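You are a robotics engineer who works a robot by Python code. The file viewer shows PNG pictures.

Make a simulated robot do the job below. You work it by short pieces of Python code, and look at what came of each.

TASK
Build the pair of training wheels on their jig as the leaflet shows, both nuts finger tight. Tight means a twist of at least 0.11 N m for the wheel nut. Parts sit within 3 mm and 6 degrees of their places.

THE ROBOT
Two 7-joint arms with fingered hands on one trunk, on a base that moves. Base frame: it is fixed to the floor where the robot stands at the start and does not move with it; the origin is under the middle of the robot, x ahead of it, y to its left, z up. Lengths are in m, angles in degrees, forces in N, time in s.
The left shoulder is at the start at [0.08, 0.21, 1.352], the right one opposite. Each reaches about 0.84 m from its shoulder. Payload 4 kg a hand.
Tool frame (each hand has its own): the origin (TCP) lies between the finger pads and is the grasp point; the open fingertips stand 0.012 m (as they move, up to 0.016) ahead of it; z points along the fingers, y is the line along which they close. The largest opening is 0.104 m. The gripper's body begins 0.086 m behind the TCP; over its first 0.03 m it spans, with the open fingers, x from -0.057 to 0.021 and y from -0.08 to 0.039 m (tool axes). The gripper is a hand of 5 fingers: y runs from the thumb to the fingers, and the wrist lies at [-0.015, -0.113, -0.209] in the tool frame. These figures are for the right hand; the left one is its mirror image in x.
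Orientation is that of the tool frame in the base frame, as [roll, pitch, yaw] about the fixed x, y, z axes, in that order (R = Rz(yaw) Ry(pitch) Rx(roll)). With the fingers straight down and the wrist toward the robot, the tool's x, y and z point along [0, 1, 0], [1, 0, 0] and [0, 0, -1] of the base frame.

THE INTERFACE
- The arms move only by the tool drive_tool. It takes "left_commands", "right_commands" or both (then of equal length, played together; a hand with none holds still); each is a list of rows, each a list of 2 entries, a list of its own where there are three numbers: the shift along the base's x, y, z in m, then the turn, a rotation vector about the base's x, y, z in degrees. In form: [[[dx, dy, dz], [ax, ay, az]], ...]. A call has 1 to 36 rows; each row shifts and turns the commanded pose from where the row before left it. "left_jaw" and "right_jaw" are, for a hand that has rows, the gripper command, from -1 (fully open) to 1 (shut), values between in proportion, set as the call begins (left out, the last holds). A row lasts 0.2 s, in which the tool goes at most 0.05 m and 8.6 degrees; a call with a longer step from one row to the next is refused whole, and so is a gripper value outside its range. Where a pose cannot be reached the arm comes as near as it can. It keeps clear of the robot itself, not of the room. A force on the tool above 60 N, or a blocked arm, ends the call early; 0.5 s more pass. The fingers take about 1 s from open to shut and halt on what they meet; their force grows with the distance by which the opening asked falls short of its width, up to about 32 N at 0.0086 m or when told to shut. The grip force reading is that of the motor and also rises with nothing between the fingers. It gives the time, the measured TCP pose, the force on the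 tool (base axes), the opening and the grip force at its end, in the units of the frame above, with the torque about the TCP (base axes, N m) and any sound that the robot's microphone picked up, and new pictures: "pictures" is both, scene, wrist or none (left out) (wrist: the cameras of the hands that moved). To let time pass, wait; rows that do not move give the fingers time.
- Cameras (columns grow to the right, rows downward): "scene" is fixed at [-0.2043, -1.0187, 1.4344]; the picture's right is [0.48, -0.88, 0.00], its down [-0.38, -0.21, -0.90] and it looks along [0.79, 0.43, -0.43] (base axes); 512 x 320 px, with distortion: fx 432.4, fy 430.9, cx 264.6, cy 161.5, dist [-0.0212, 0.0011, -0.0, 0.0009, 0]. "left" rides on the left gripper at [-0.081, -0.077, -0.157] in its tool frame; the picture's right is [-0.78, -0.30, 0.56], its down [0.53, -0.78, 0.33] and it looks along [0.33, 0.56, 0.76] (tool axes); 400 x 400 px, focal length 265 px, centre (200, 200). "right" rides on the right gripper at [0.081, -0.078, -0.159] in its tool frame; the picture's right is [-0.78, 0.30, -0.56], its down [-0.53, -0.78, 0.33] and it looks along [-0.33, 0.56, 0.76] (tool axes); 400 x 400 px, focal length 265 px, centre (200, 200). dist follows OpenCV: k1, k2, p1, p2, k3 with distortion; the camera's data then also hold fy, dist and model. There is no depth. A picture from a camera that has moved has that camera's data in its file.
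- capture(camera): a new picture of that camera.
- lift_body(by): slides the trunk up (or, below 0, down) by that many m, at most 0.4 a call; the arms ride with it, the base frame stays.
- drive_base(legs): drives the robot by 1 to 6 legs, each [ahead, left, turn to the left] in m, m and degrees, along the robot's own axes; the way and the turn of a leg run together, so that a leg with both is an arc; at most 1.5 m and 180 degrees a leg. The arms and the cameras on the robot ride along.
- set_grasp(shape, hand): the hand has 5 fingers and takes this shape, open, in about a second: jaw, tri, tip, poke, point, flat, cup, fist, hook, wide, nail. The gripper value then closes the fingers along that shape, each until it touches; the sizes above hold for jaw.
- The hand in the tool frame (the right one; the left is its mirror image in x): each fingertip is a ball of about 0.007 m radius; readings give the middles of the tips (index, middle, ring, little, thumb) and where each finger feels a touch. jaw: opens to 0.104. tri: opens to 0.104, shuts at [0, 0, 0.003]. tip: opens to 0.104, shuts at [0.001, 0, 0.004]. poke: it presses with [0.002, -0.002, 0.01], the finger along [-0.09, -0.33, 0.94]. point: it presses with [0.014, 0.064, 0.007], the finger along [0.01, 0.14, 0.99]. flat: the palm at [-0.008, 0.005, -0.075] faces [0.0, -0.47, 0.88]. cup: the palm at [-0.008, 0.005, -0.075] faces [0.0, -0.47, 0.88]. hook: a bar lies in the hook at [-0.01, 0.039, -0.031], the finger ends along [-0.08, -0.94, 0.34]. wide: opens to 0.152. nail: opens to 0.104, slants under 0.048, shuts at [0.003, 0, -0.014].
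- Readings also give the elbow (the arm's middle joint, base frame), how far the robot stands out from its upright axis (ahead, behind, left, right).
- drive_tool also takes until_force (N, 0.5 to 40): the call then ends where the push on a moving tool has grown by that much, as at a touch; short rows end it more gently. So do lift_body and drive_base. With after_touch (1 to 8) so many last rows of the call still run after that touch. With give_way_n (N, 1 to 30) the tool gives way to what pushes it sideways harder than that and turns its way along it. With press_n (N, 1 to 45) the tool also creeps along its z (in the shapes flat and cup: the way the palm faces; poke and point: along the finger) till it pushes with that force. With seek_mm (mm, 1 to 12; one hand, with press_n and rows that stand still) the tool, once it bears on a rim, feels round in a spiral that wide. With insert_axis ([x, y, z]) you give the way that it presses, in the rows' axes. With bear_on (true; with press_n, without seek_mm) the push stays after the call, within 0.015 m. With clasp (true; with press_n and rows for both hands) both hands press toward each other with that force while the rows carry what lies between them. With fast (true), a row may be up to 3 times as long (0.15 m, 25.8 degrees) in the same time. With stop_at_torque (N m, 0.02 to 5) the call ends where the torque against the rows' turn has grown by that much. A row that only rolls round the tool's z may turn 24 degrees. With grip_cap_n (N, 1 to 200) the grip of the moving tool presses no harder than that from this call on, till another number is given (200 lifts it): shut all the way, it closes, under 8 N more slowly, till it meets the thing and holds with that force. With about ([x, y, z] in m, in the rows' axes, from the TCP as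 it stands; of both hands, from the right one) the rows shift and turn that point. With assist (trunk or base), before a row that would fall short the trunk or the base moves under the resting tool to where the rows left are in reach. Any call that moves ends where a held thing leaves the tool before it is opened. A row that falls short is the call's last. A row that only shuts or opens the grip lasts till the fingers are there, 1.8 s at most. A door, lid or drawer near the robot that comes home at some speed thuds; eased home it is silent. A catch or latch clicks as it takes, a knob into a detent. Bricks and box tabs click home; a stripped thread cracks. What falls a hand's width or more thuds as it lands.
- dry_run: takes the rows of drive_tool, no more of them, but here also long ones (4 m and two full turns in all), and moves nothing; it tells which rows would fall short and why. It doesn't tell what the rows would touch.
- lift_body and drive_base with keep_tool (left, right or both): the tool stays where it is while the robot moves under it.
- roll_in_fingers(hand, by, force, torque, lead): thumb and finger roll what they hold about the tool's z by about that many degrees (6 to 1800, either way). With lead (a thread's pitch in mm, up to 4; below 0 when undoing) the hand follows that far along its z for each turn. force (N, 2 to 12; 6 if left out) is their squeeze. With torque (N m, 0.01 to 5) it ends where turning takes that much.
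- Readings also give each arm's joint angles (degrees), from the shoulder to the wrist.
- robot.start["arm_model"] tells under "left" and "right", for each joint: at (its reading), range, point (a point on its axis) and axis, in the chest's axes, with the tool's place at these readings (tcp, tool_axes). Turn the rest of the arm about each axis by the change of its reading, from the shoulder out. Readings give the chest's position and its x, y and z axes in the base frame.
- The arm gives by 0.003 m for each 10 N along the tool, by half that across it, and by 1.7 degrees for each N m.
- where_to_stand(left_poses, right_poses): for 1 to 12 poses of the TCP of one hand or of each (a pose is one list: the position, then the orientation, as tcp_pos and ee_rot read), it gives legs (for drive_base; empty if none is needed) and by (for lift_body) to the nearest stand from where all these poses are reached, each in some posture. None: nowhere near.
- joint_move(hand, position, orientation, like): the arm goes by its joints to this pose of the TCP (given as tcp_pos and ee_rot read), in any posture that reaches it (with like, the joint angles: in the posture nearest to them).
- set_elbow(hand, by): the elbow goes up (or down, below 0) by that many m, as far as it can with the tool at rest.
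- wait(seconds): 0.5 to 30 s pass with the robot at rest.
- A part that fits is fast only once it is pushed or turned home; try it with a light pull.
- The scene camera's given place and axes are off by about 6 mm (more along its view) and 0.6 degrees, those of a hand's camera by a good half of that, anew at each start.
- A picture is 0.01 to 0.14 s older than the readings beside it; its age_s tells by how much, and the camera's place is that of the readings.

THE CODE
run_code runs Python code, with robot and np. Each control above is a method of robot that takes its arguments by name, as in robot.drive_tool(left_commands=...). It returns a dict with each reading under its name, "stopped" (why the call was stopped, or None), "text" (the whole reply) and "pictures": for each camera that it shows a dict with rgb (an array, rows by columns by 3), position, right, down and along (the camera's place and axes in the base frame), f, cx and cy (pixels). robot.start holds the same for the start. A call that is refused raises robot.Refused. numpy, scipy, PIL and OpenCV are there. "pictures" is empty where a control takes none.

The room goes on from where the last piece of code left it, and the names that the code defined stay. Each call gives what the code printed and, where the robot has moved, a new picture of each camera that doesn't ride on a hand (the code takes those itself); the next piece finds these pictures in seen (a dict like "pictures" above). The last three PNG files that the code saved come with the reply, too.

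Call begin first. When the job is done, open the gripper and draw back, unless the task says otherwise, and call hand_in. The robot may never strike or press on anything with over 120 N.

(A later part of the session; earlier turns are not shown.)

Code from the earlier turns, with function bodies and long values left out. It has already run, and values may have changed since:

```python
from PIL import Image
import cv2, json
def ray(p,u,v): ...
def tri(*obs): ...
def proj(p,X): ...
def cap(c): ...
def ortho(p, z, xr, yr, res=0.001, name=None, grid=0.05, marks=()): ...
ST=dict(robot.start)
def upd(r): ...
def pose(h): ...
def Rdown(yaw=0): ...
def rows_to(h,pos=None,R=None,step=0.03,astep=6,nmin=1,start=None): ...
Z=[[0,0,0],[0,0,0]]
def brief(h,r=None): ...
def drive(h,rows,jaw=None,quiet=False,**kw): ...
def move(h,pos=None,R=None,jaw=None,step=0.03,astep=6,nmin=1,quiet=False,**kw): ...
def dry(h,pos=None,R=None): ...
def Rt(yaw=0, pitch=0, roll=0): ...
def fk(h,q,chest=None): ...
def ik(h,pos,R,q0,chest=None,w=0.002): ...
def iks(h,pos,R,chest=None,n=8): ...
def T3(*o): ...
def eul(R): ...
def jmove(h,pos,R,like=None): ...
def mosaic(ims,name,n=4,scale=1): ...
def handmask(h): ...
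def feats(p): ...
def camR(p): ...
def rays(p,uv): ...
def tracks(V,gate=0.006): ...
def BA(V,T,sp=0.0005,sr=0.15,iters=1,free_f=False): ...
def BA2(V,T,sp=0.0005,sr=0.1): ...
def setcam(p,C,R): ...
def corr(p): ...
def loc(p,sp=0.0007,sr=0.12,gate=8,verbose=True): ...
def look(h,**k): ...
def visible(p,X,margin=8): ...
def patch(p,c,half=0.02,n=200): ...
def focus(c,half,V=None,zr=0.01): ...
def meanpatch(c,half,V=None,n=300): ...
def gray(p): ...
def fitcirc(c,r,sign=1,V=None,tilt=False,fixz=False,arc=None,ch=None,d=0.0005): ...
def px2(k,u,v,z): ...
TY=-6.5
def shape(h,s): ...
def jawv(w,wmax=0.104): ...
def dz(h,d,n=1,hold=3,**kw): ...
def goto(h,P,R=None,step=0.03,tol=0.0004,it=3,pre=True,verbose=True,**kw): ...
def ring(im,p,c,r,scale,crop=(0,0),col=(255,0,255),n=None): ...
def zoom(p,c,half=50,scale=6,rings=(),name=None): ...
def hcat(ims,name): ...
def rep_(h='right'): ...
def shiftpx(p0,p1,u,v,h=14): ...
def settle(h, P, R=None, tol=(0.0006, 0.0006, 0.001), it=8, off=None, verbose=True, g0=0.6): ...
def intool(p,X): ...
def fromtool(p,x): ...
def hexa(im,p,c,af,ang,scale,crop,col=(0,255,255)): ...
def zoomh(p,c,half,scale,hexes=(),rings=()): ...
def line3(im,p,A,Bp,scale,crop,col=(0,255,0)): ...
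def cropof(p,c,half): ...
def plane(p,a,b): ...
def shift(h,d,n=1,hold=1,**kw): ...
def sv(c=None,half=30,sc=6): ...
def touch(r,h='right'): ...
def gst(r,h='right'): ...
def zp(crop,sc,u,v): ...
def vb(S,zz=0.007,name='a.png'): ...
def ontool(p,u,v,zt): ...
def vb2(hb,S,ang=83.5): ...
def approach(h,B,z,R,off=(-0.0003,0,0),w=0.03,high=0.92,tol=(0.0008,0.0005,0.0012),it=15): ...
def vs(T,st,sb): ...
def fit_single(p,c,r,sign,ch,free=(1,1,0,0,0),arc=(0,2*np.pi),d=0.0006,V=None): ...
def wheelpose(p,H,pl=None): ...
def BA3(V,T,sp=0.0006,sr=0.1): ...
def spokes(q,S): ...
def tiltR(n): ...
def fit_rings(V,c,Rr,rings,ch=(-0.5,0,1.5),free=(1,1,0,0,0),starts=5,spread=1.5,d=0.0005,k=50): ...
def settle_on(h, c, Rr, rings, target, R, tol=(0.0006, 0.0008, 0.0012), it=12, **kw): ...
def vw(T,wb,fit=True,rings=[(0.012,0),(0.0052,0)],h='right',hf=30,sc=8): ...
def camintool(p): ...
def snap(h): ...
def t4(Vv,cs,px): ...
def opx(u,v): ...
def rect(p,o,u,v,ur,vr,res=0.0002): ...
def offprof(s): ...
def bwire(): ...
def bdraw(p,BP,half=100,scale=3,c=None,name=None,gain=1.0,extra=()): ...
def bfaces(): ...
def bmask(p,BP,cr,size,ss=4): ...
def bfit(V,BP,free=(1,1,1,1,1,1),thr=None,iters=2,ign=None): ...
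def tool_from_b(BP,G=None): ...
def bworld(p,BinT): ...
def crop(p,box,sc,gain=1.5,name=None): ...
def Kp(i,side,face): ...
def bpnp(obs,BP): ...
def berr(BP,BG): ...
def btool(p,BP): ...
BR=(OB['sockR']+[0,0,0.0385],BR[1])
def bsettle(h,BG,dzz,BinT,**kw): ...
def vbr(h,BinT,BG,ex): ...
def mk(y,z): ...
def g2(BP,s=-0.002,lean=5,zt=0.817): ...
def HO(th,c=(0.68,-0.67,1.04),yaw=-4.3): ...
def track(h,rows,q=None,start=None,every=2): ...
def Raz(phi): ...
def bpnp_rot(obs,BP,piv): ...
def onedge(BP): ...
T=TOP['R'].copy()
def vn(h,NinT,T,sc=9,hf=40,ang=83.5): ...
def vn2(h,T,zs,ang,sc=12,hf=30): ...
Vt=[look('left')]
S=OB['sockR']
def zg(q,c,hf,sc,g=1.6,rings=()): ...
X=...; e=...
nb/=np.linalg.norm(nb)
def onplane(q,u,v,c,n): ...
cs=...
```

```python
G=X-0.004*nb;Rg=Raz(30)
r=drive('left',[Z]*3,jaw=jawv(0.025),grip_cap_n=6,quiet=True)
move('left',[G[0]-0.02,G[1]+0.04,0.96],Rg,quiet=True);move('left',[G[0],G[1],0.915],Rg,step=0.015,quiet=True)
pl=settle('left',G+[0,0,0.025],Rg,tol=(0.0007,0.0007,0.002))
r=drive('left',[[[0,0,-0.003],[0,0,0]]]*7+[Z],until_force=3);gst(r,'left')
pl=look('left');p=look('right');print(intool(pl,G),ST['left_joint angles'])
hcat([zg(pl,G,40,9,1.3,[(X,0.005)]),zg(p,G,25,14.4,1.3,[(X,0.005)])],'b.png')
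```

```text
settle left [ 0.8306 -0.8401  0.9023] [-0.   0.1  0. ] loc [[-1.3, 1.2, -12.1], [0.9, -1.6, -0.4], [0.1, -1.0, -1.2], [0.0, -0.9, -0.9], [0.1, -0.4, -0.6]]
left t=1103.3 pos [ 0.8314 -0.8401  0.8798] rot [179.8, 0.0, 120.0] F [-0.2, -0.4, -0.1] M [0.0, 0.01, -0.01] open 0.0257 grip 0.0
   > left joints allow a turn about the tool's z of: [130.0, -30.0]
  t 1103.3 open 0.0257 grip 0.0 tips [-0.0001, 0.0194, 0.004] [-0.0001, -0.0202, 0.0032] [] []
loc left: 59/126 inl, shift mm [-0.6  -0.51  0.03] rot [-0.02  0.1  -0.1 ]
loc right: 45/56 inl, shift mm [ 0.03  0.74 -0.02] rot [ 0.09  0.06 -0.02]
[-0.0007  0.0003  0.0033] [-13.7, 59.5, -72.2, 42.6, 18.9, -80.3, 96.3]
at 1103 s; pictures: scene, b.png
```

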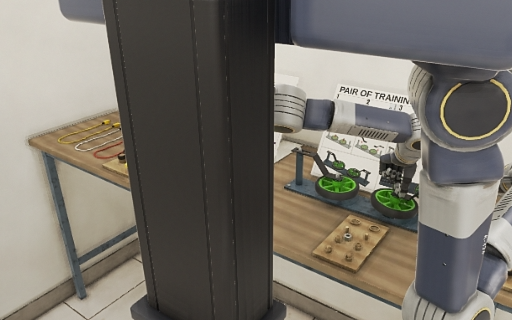

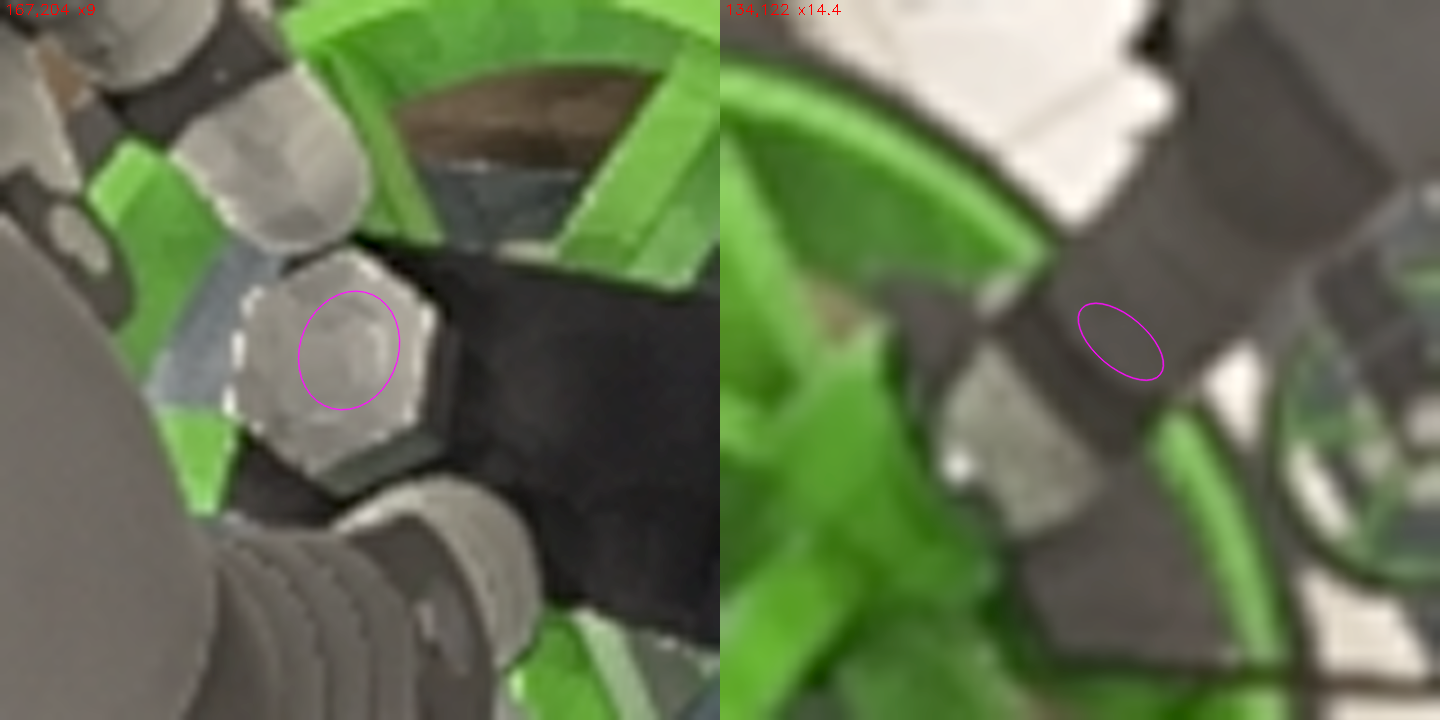

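```python
Xt=ontool(pl,*zp((167,204),9,332,360),-0.0004);print(Xt)
Pl,Rl=pose('left');d=Rl.apply([Xt[0]+0.0008,Xt[1],0]);print(d)
r=shift('left',d*0.8,1,hold=1,quiet=True)
r=drive('left',[Z]*4,jaw=1,grip_cap_n=7);gst(r,'left')
pl=look('left');Pc=fromtool(pl,[0,0,0]);print(Pc-T)
im0=zg(pl,fromtool(pl,[0,0,0.003]),40,9,1.3)
if ST['left_opening']>0.009:
    d=np.r_[(T-Pc)[:2],0.0]
    r=shift('left',d,12,hold=3,until_force=6);gst(r,'left')
pl=look('left');p=look('right');print(fromtool(pl,[0,0,0])-T)
hcat([im0,zg(pl,fromtool(pl,[0,0,0.003]),40,9,1.3,[(T,0.005)])],'b.png')
rg=[(T,0.005),(S+[0,0,0.025],0.0516)]
hcat([zoom(pl,S+[0,0,0.03],120,3,rg),zoom(p,S+[0,0,0.03],60,6,rg)],'a.png')
```

```text
[ 0.0003  0.0002 -0.0004]
[-0.0004  0.001   0.    ]
left t=1106.5 pos [ 0.8319 -0.8401  0.881 ] rot [179.8, 0.0, 120.0] F [0.6, -1.6, -0.1] M [0.02, 0.0, 0.03] open 0.0001 grip 3.6
   > left_mean force: [0.21, -0.13, 0.13]
   > right_mean force: [-0.02, -0.02, 0.16]
   > left joints allow a turn about the tool's z of: [130.0, -30.0]
  t 1106.5 open 0.0001 grip 3.6 tips [-0.0012, 0.0035, 0.0038] [0.0, -0.0069, 0.0031] [] ['left_mean force: [0.21, -0.13, 0.13]']
loc left: 65/124 inl, shift mm [-0.76 -0.72 -0.07] rot [ 0.    0.04 -0.14]
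[ 0.0044 -0.0111  0.0003]
loc left: 64/122 inl, shift mm [-0.66 -0.55 -0.25] rot [ 0.01  0.03 -0.16]
loc right: 46/56 inl, shift mm [ 0.15  0.85 -0.02] rot [ 0.08  0.06 -0.01]
[ 0.0046 -0.0109  0.0001]
at 1107 s; pictures: scene, b.png, a.png
```

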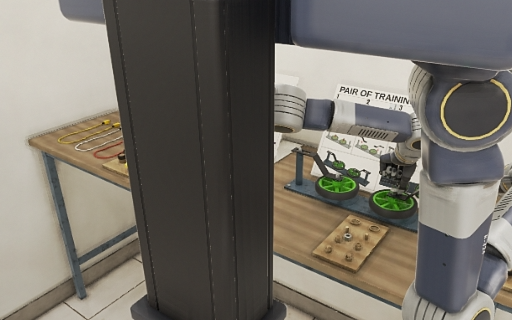

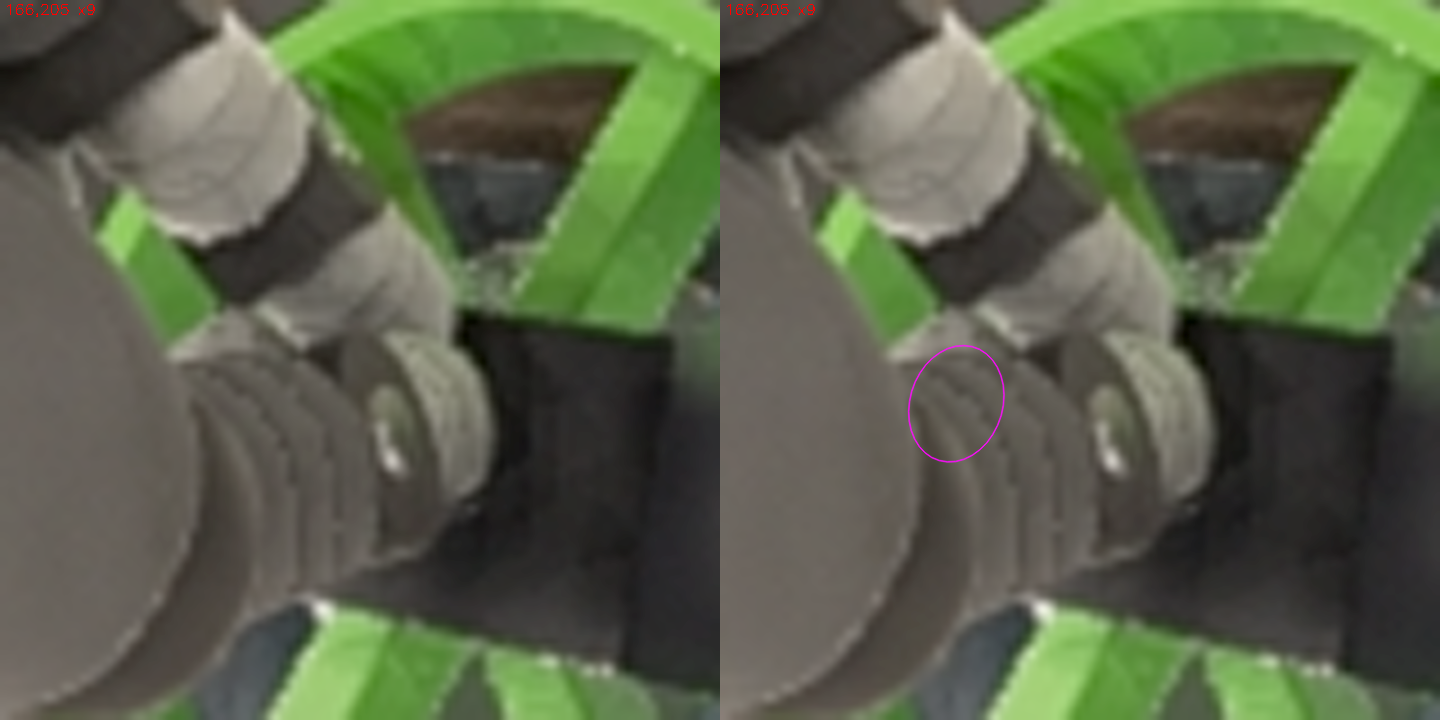

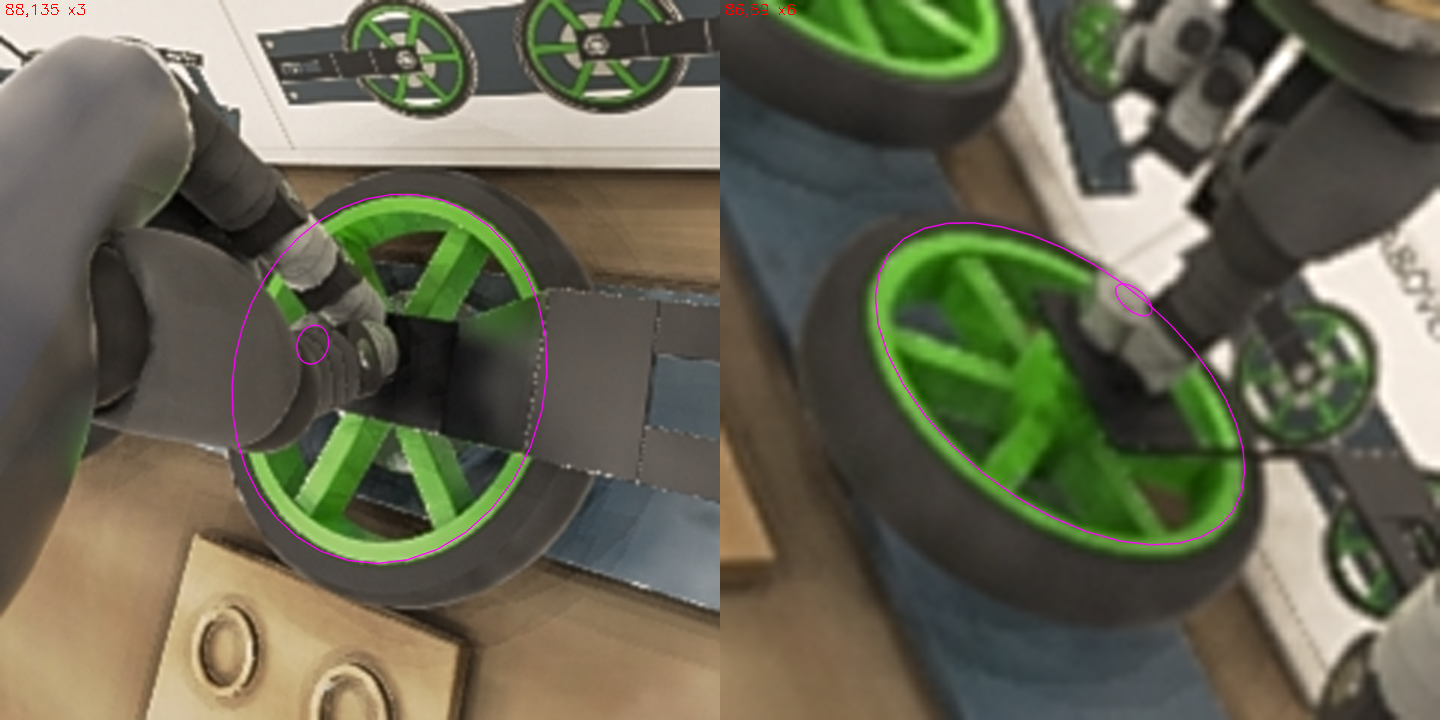

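```python
r=shift('left',[0.0005,-0.002,0.004],2,hold=0,quiet=True);r=dz('left',0.04,5,hold=1,quiet=True)
Vt=[look('left')]
move('left',[0.78,-0.74,0.96],Rt(-10),quiet=True);Vt.append(look('left'))
move('left',[0.745,-0.74,0.91],Rt(-10,42),quiet=True);Vt.append(look('left'))
Vt.append(look('right'))
rg=[(T,0.005),(S+[0,0,0.025],0.0516)]
mosaic([zoom(q,S+[0,0,0.03],100,4,rg) for q in Vt],'a.png',n=2)
mosaic([zg(q,T-[0,0,0.006],28,14,1.5,[(T,0.005),(S+[0,0,0.040],0.0055)]) for q in Vt],'b.png',n=2)
```

```text
loc left: 113/184 inl, shift mm [ 0.13 -0.45 -0.57] rot [-0.02 -0.   -0.09]
loc left: 230/260 inl, shift mm [ 0.46  0.45 -1.2 ] rot [-0.05  0.02 -0.08]
loc left: 151/165 inl, shift mm [ 0.16 -0.15 -0.16] rot [ 0.01 -0.01 -0.03]
loc right: 160/175 inl, shift mm [ 0.02  0.89 -0.07] rot [ 0.02 -0.02  0.14]
at 1120 s; pictures: scene, a.png, b.png
```

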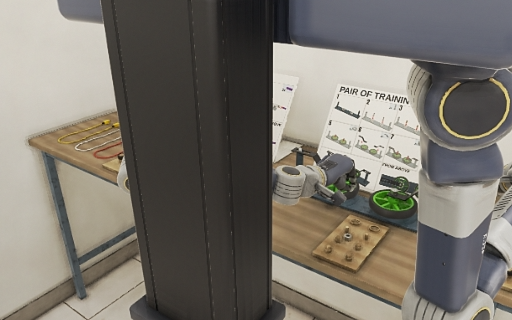

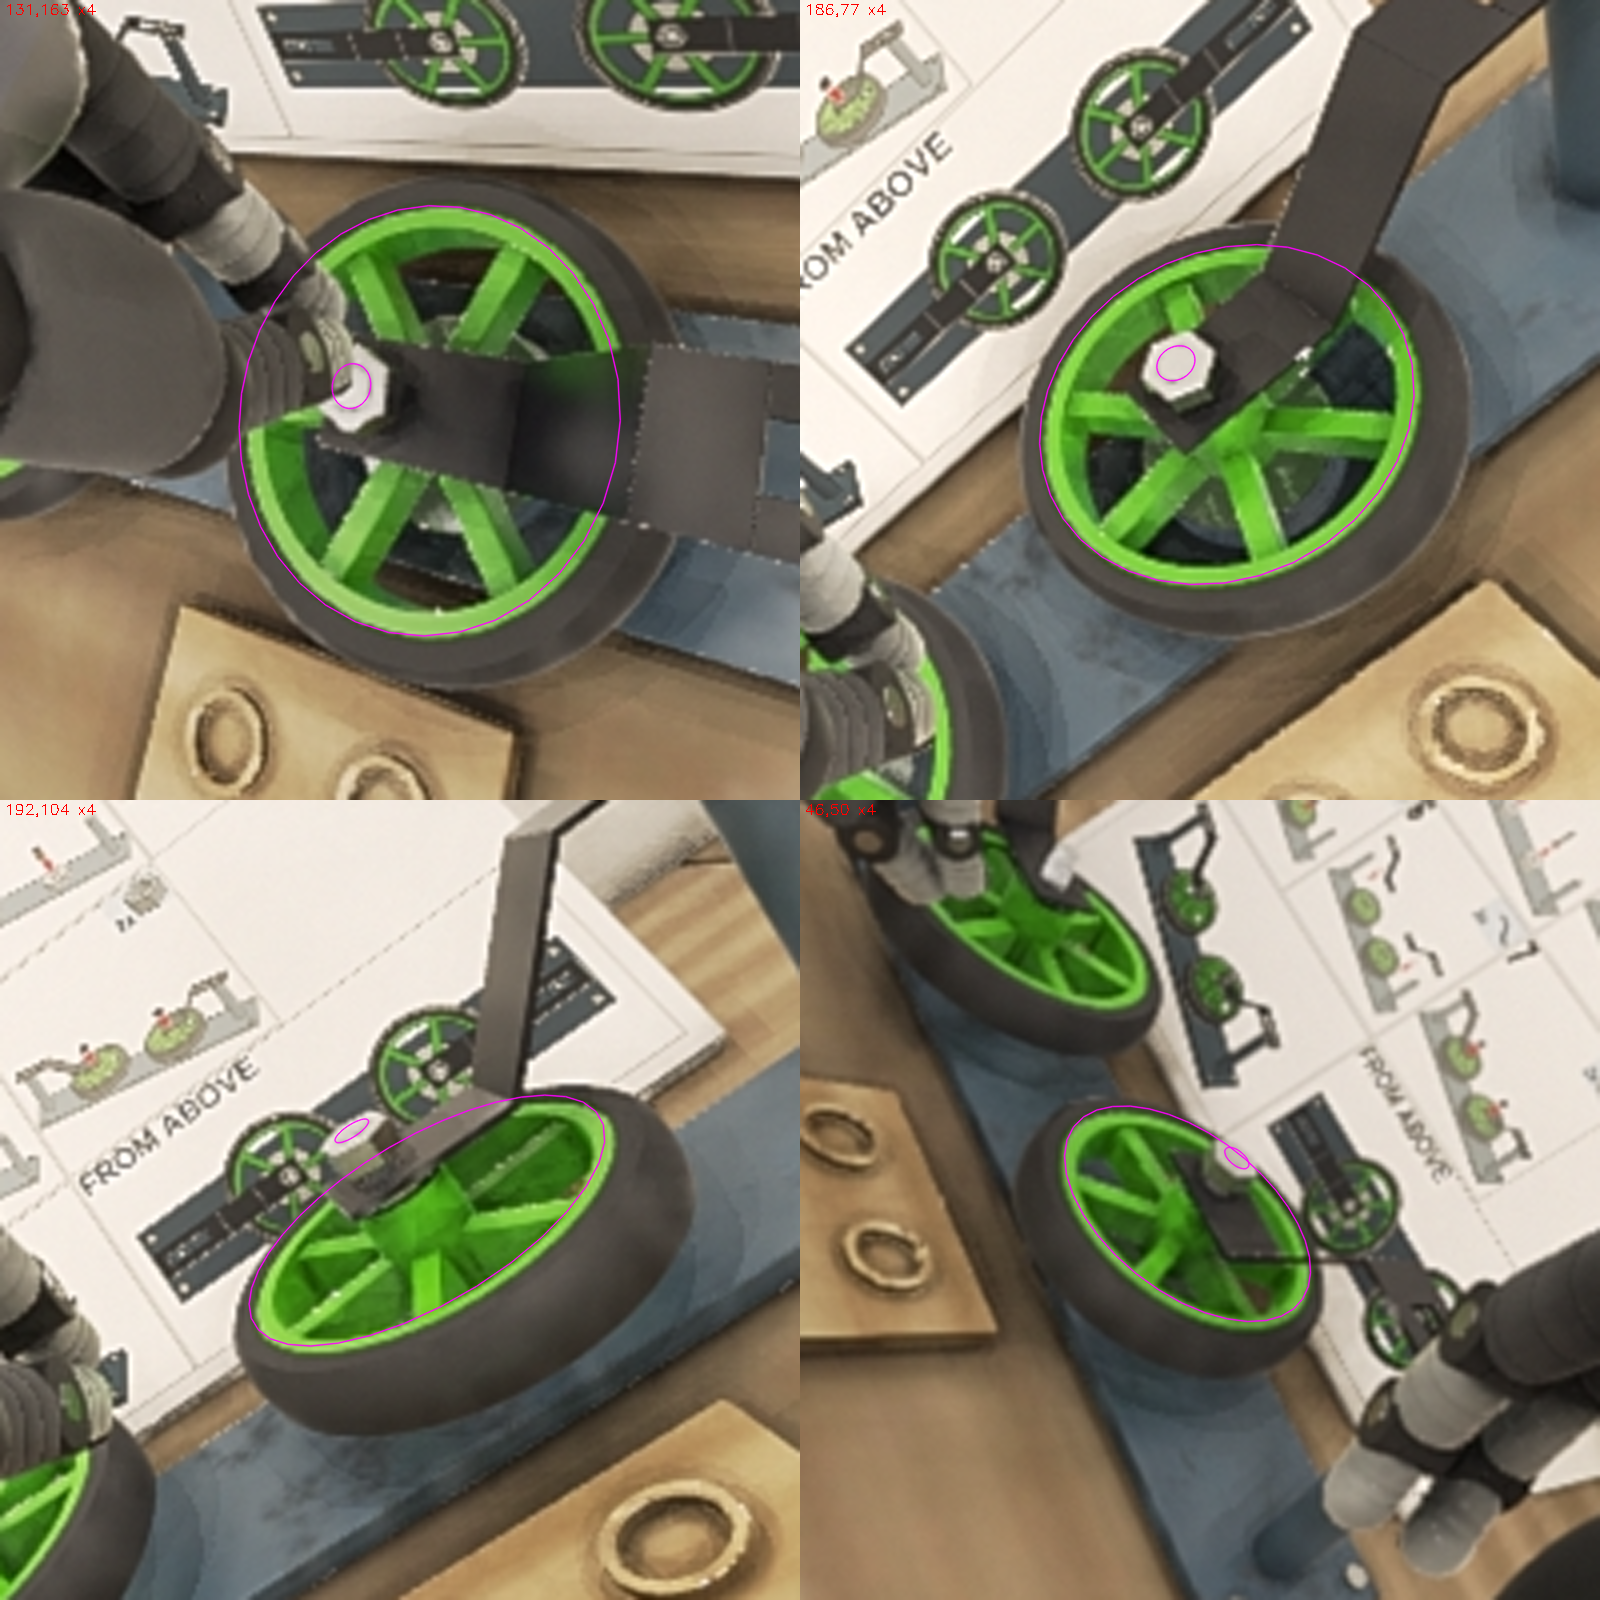

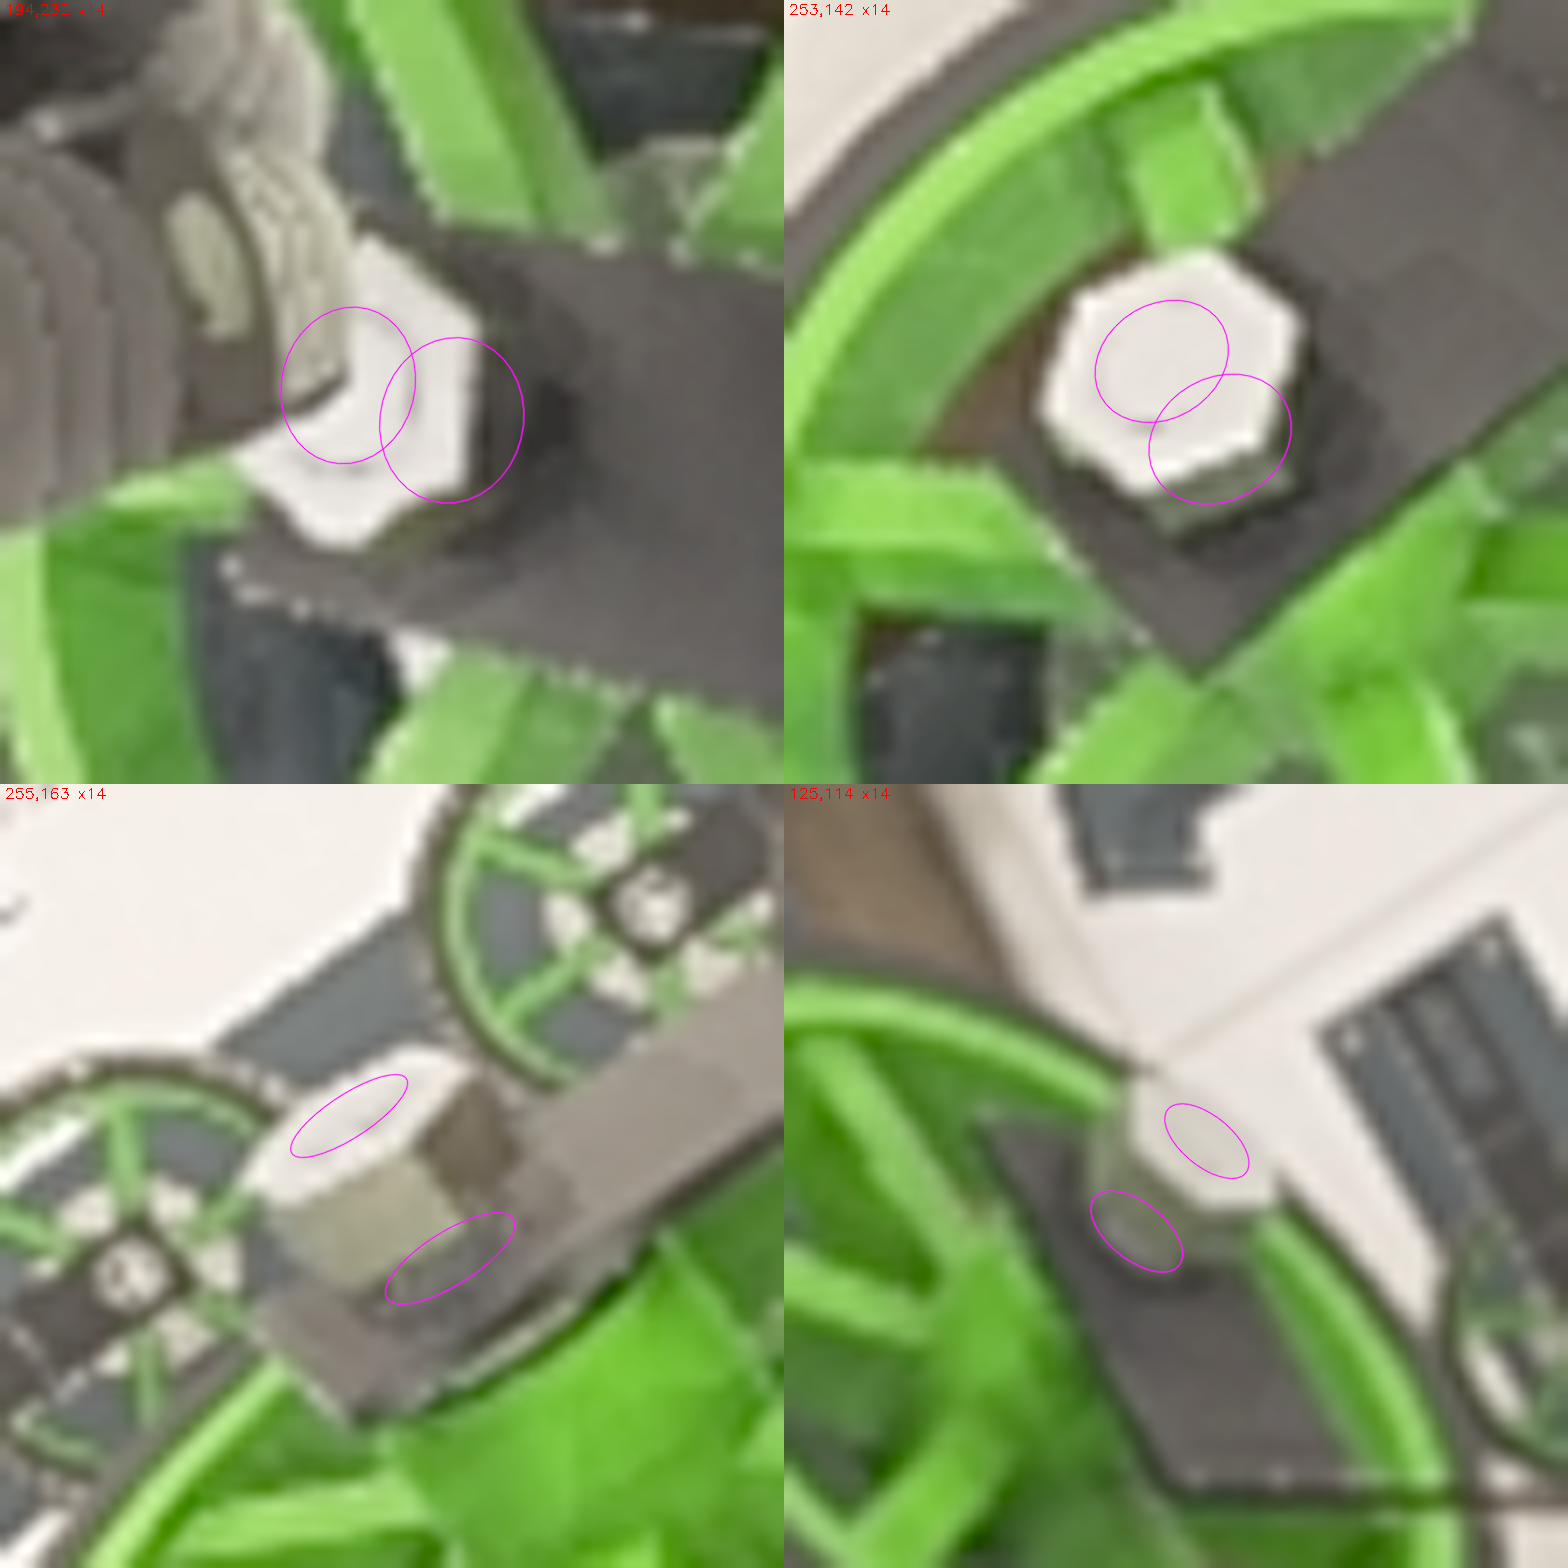

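```python
r=drive('left',[Z]*2,jaw=jawv(0.026),grip_cap_n=6,quiet=True)
Rg=Rt(0,2)
move('left',[0.77,-0.76,0.96],Rt(0,10),quiet=True);move('left',[T[0],T[1],0.93],Rg,step=0.02,quiet=True)
pl=settle('left',T+[0,0,0.02],Rg,tol=(0.0007,0.0007,0.002))
r=drive('left',[[[0,0,-0.003],[0,0,0]]]*6+[Z],until_force=3,quiet=True)
pl=settle('left',T+[0,0,-0.0008],Rg,tol=(0.0004,0.0004,0.0005),off=np.array([-0.0005,0,0]))
print(ST['left_joint angles'])
pl,p=vn2('left',T,[-0.001],0)
```

```text
settle left [ 0.8261 -0.8279  0.9   ] [-0.1 -0.1 -0.1] loc [[-0.4, 1.4, -29.1], [0.1, -0.7, 0.3]]
settle left [ 0.8261 -0.8281  0.8796] [-0.2 -0.1 -0.1] loc [[0.3, -0.7, -2.7], [0.3, -0.9, -1.6], [0.3, 0.0, -0.0]]
[3.3, 46.5, -65.5, 63.5, 9.1, -63.8, 57.4]
tcp [-0.0002  0.0004 -0.0007]
at 1131 s; pictures: scene, b.png
```

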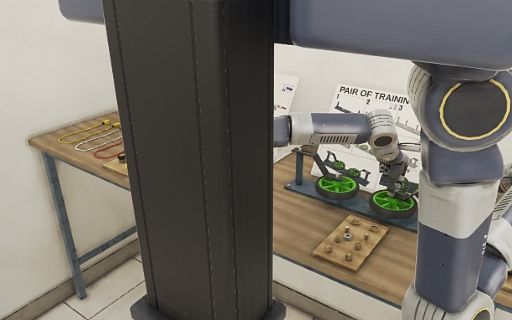

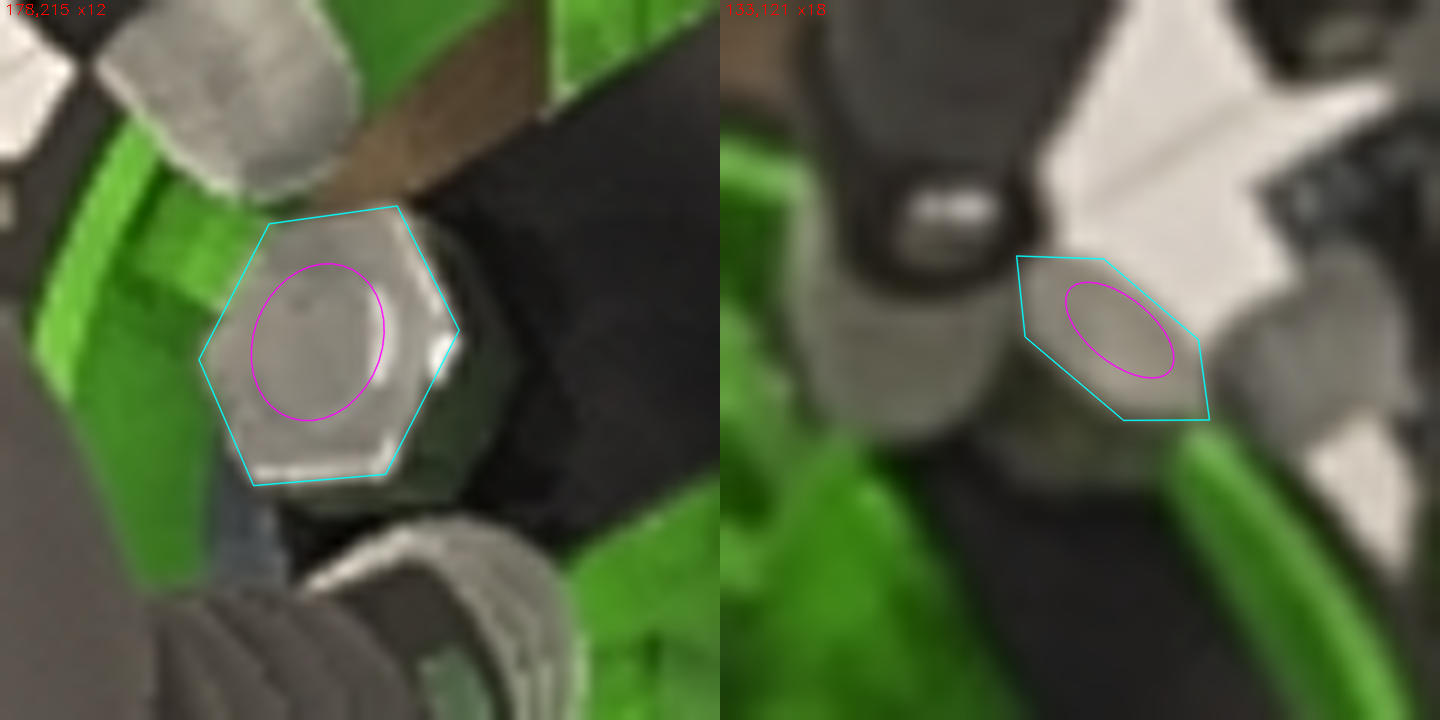

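```python
r=upd(robot.roll_in_fingers(hand='left',by=35,force=6,lead=0.5));brief('left',r);gst(r,'left')
pl,p=vn2('left',T,[-0.001],-35)
```

```text
left t=1138.5 pos [ 0.826  -0.8296  0.8798] rot [178.0, -0.2, 83.6] F [0.6, 0.1, -0.1] M [0.02, 0.02, -0.04] open 0.0242 grip 0.0
   > left_mean force: [-0.3, -0.15, 0.09]
   > right_mean force: [-0.12, 0.05, -0.07]
   > fingers rolled: 45.0
   > strokes: 2
  t 1138.5 open 0.0242 grip 0.0 tips [-0.0014, 0.0184, 0.0043] [0.0011, -0.019, 0.0026] [] ['left_mean force: [-0.3, -0.15, 0.09]']
tcp [ 0.0001  0.0003 -0.0006]
at 1138 s; pictures: scene, b.png
```

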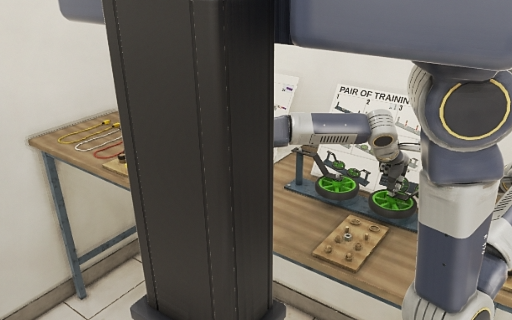

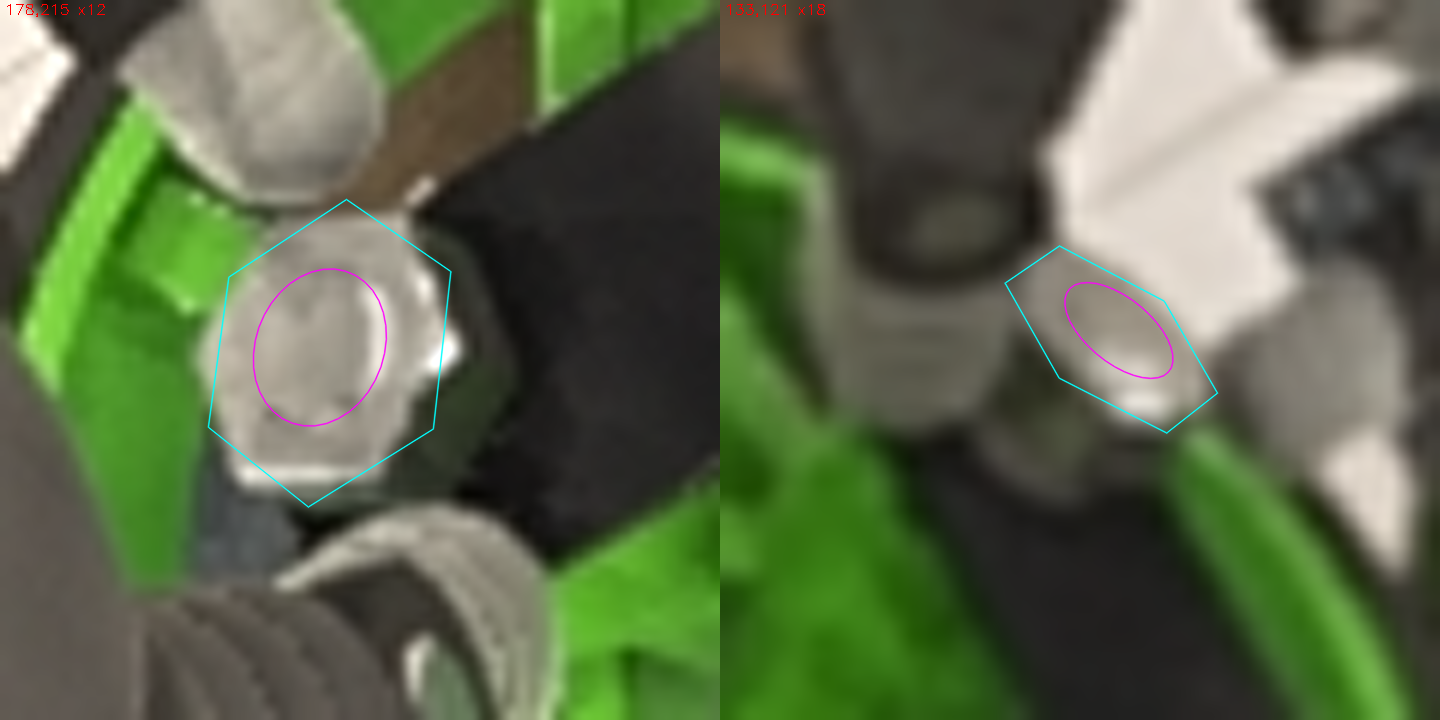

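```python
def Rz_(phi,pitch=2): return Rt(phi-TY,pitch)
def turn(h,deg,step=6,hold=1,**kw):
    n=int(np.ceil(abs(deg)/step));return drive(h,[[[0,0,0],[0,0,deg/n]]]*n+[Z]*hold,**kw)
r=drive('left',[Z]*2,jaw=jawv(0.028),quiet=True)
r=dz('left',0.003,1,hold=0,quiet=True);r=turn('left',31.5,quiet=True)
pl=settle('left',T+[0,0,-0.001],Rz_(25),tol=(0.0004,0.0004,0.0005),off=np.array([-0.0005,0,0]))
pl,p=vn2('left',T,[-0.001],-5);im0=np.array(Image.open('b.png'))[:,:720]
r=drive('left',[Z]*4,jaw=1,grip_cap_n=7);gst(r,'left')
pl,p=vn2('left',T,[-0.001],-5);im1=np.array(Image.open('b.png'))[:,:720];hcat([im0,im1],'b.png')
```

```text
settle left [ 0.8262 -0.8279  0.8797] [-0.   0.   0.3] loc [[-0.0, -0.1, -3.2], [-0.6, -0.3, 0.6], [-0.1, -0.2, -0.3]]
tcp [-0.      0.0007 -0.0008]
left t=1145.5 pos [ 0.8262 -0.829   0.8793] rot [177.9, -0.1, 114.8] F [1.1, 0.1, 1.4] M [-0.02, -0.02, 0.0] open 0.0122 grip 7.1
   > left_mean force: [0.34, 0.28, 0.83]
   > left_touch: [[-0.001, 0.0072, 0.0041], -, -, -, [0.0, -0.0108, 0.0034]]
   > right_mean force: [-0.04, -0.07, -0.05]
   > left joints allow a turn about the tool's z of: [130.0, -40.0]
  t 1145.5 open 0.0122 grip 7.1 tips [-0.0014, 0.011, 0.0042] [0.0, -0.0165, 0.0029] ['left_touch: [[-0.001, 0.0072, 0.0041], -, -, -, [0.0, -0.0108, 0.0034]]'] ['left_mean force: [0.34, 0.28, 0.83]']
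tcp [-0.0003  0.0006 -0.001 ]
at 1146 s; pictures: scene, b.png
```

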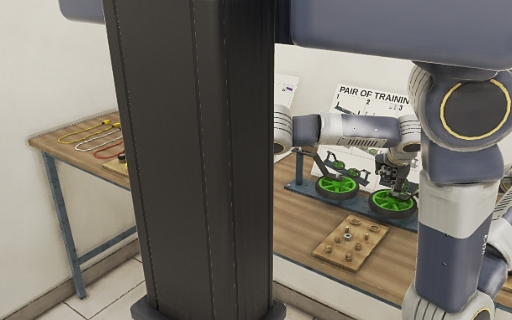

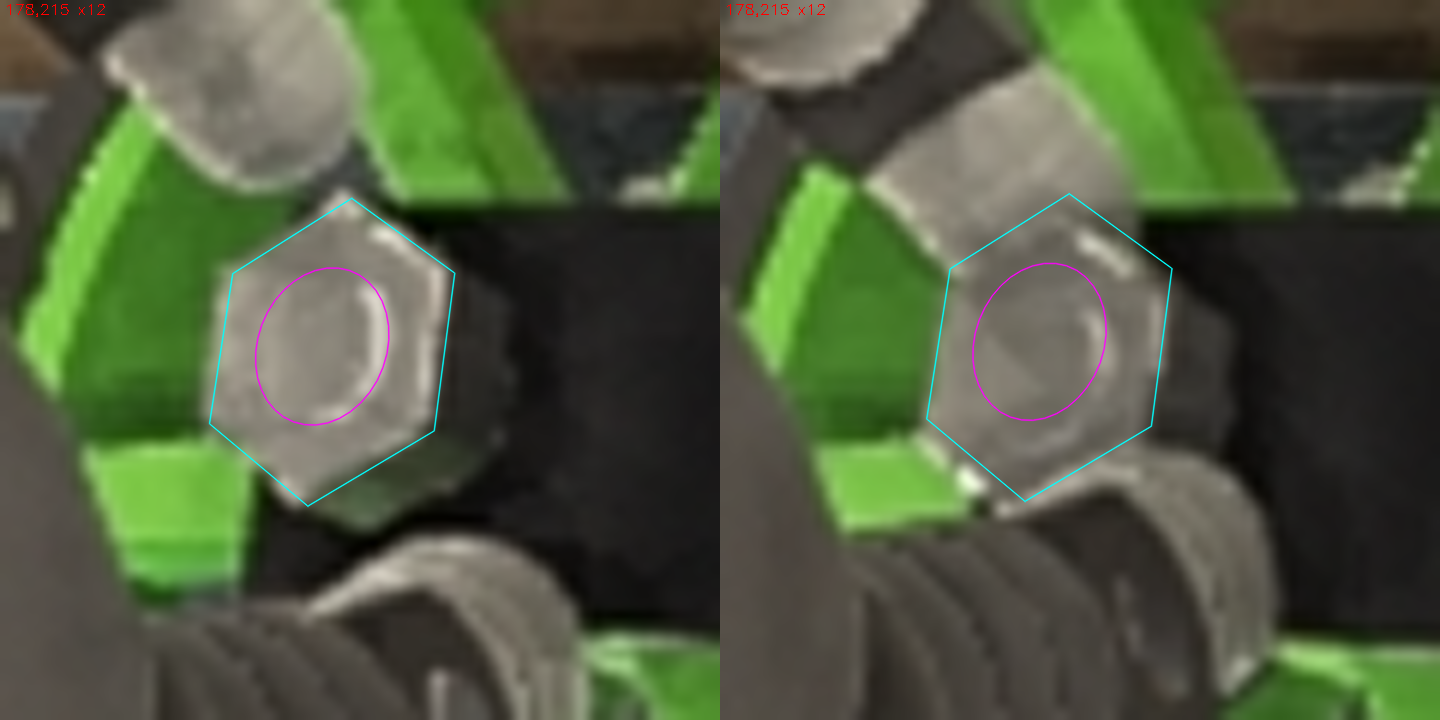

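```python
Pl,Rl=pose('left')
r=shift('left',Rl.apply([0,0.001,0]),1,hold=0,quiet=True)
r=turn('left',-30,step=3,hold=3,stop_at_torque=0.1);gst(r,'left')
pl,p=vn2('left',T,[-0.001],-35)
```

```text
left t=1148.8 pos [ 0.8273 -0.8279  0.8791] rot [177.9, 0.0, 84.9] F [0.5, -0.3, 0.0] M [0.02, -0.04, 0.01] open 0.0121 grip 6.8
   > left_mean force: [0.9, -0.38, 0.11]
   > left_touch: [[-0.001, 0.0069, 0.0032], -, -, -, [-0.0018, -0.0104, 0.0028]]
   > right_mean force: [-0.14, -0.38, 0.14]
   > left joints allow a turn about the tool's z of: [100.0, -70.0]
  t 1148.8 open 0.0121 grip 6.8 tips [-0.0014, 0.011, 0.0042] [-0.0013, -0.0164, 0.0038] ['left_touch: [[-0.001, 0.0069, 0.0032], -, -, -, [-0.0018, -0.0104, 0.0028]]'] ['left_mean force: [0.9, -0.38, 0.11]']
tcp [ 0.0003  0.0011 -0.0005]
at 1149 s; pictures: scene, b.png
```

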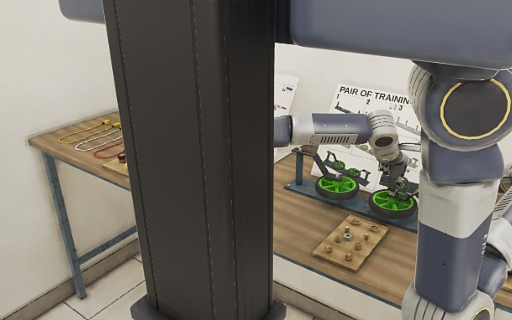

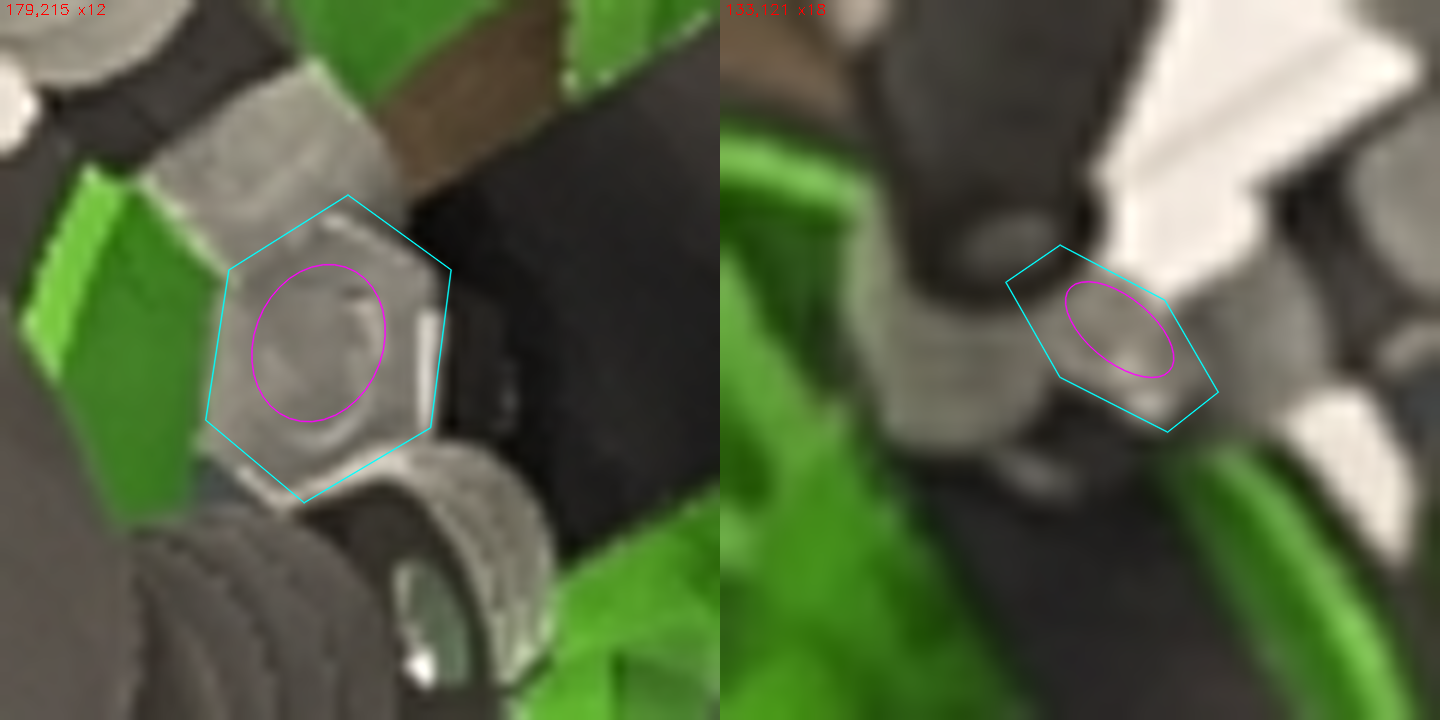

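```python
def azi(h):
    y=pose(h)[1].apply([0,1,0]);return np.degrees(np.arctan2(y[1],y[0]))
def mom(h,n=1):
    return ST[h+'_moment'][2]
r=turn('left',-80,step=5,hold=2,stop_at_torque=0.1);gst(r,'left');print(azi('left'))
pl,p=vn2('left',T,[-0.0015],azi('left')-30);im0=np.array(Image.open('b.png'))[:,:720]
r=drive('left',[Z]*3,jaw=jawv(0.027));gst(r,'left')
pl,p=vn2('left',T,[-0.0015],azi('left')-30);im1=np.array(Image.open('b.png'));hcat([im0,im1],'b.png');print(ST['left_joint angles'])
```

```text
left t=1152.4 pos [ 0.8275 -0.8286  0.8798] rot [177.8, 0.0, 4.9] F [-0.5, -0.8, -0.1] M [0.0, 0.02, 0.01] open 0.0121 grip 6.8
   > left_mean force: [-0.65, 0.12, 0.23]
   > left_touch: [[-0.0009, 0.0071, 0.0047], -, -, -, [0.0005, -0.0098, 0.0029]]
   > right_mean force: [-0.17, -0.21, 0.04]
   > left joints allow a turn about the tool's z of: [20.0, -150.0]
  t 1152.4 open 0.0121 grip 6.8 tips [-0.0014, 0.0124, 0.0039] [-0.0011, -0.016, 0.0022] ['left_touch: [[-0.0009, 0.0071, 0.0047], -, -, -, [0.0005, -0.0098, 0.0029]]'] ['left_mean force: [-0.65, 0.12, 0.23]']
-85.1
tcp [ 0.0013 -0.0007 -0.0009]
left t=1154.1 pos [ 0.8276 -0.8284  0.8799] rot [177.8, 0.0, 5.0] F [0.1, -0.7, -0.2] M [0.02, -0.01, 0.01] open 0.0291 grip 0.1
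   > left_mean force: [-0.35, -0.17, -0.23]
   > right_mean force: [-0.04, -0.05, -0.15]
   > left joints allow a turn about the tool's z of: [20.0, -150.0]
  t 1154.1 open 0.0291 grip 0.1 tips [0.0, 0.0212, 0.0035] [-0.0003, -0.0212, 0.0031] [] ['left_mean force: [-0.35, -0.17, -0.23]']
tcp [ 0.0015 -0.0004 -0.0009]
[5.3, 58.1, -62.3, 36.7, 86.1, -58.9, -66.7]
at 1154 s; pictures: scene
```

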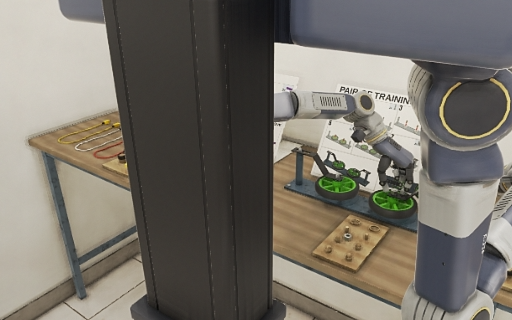

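```python
Image.fromarray(cv2.resize(np.hstack([im0,im1]),None,fx=0.8,fy=0.8)).save('c.png')
```

```text
at 1154 s; pictures: c.png
```

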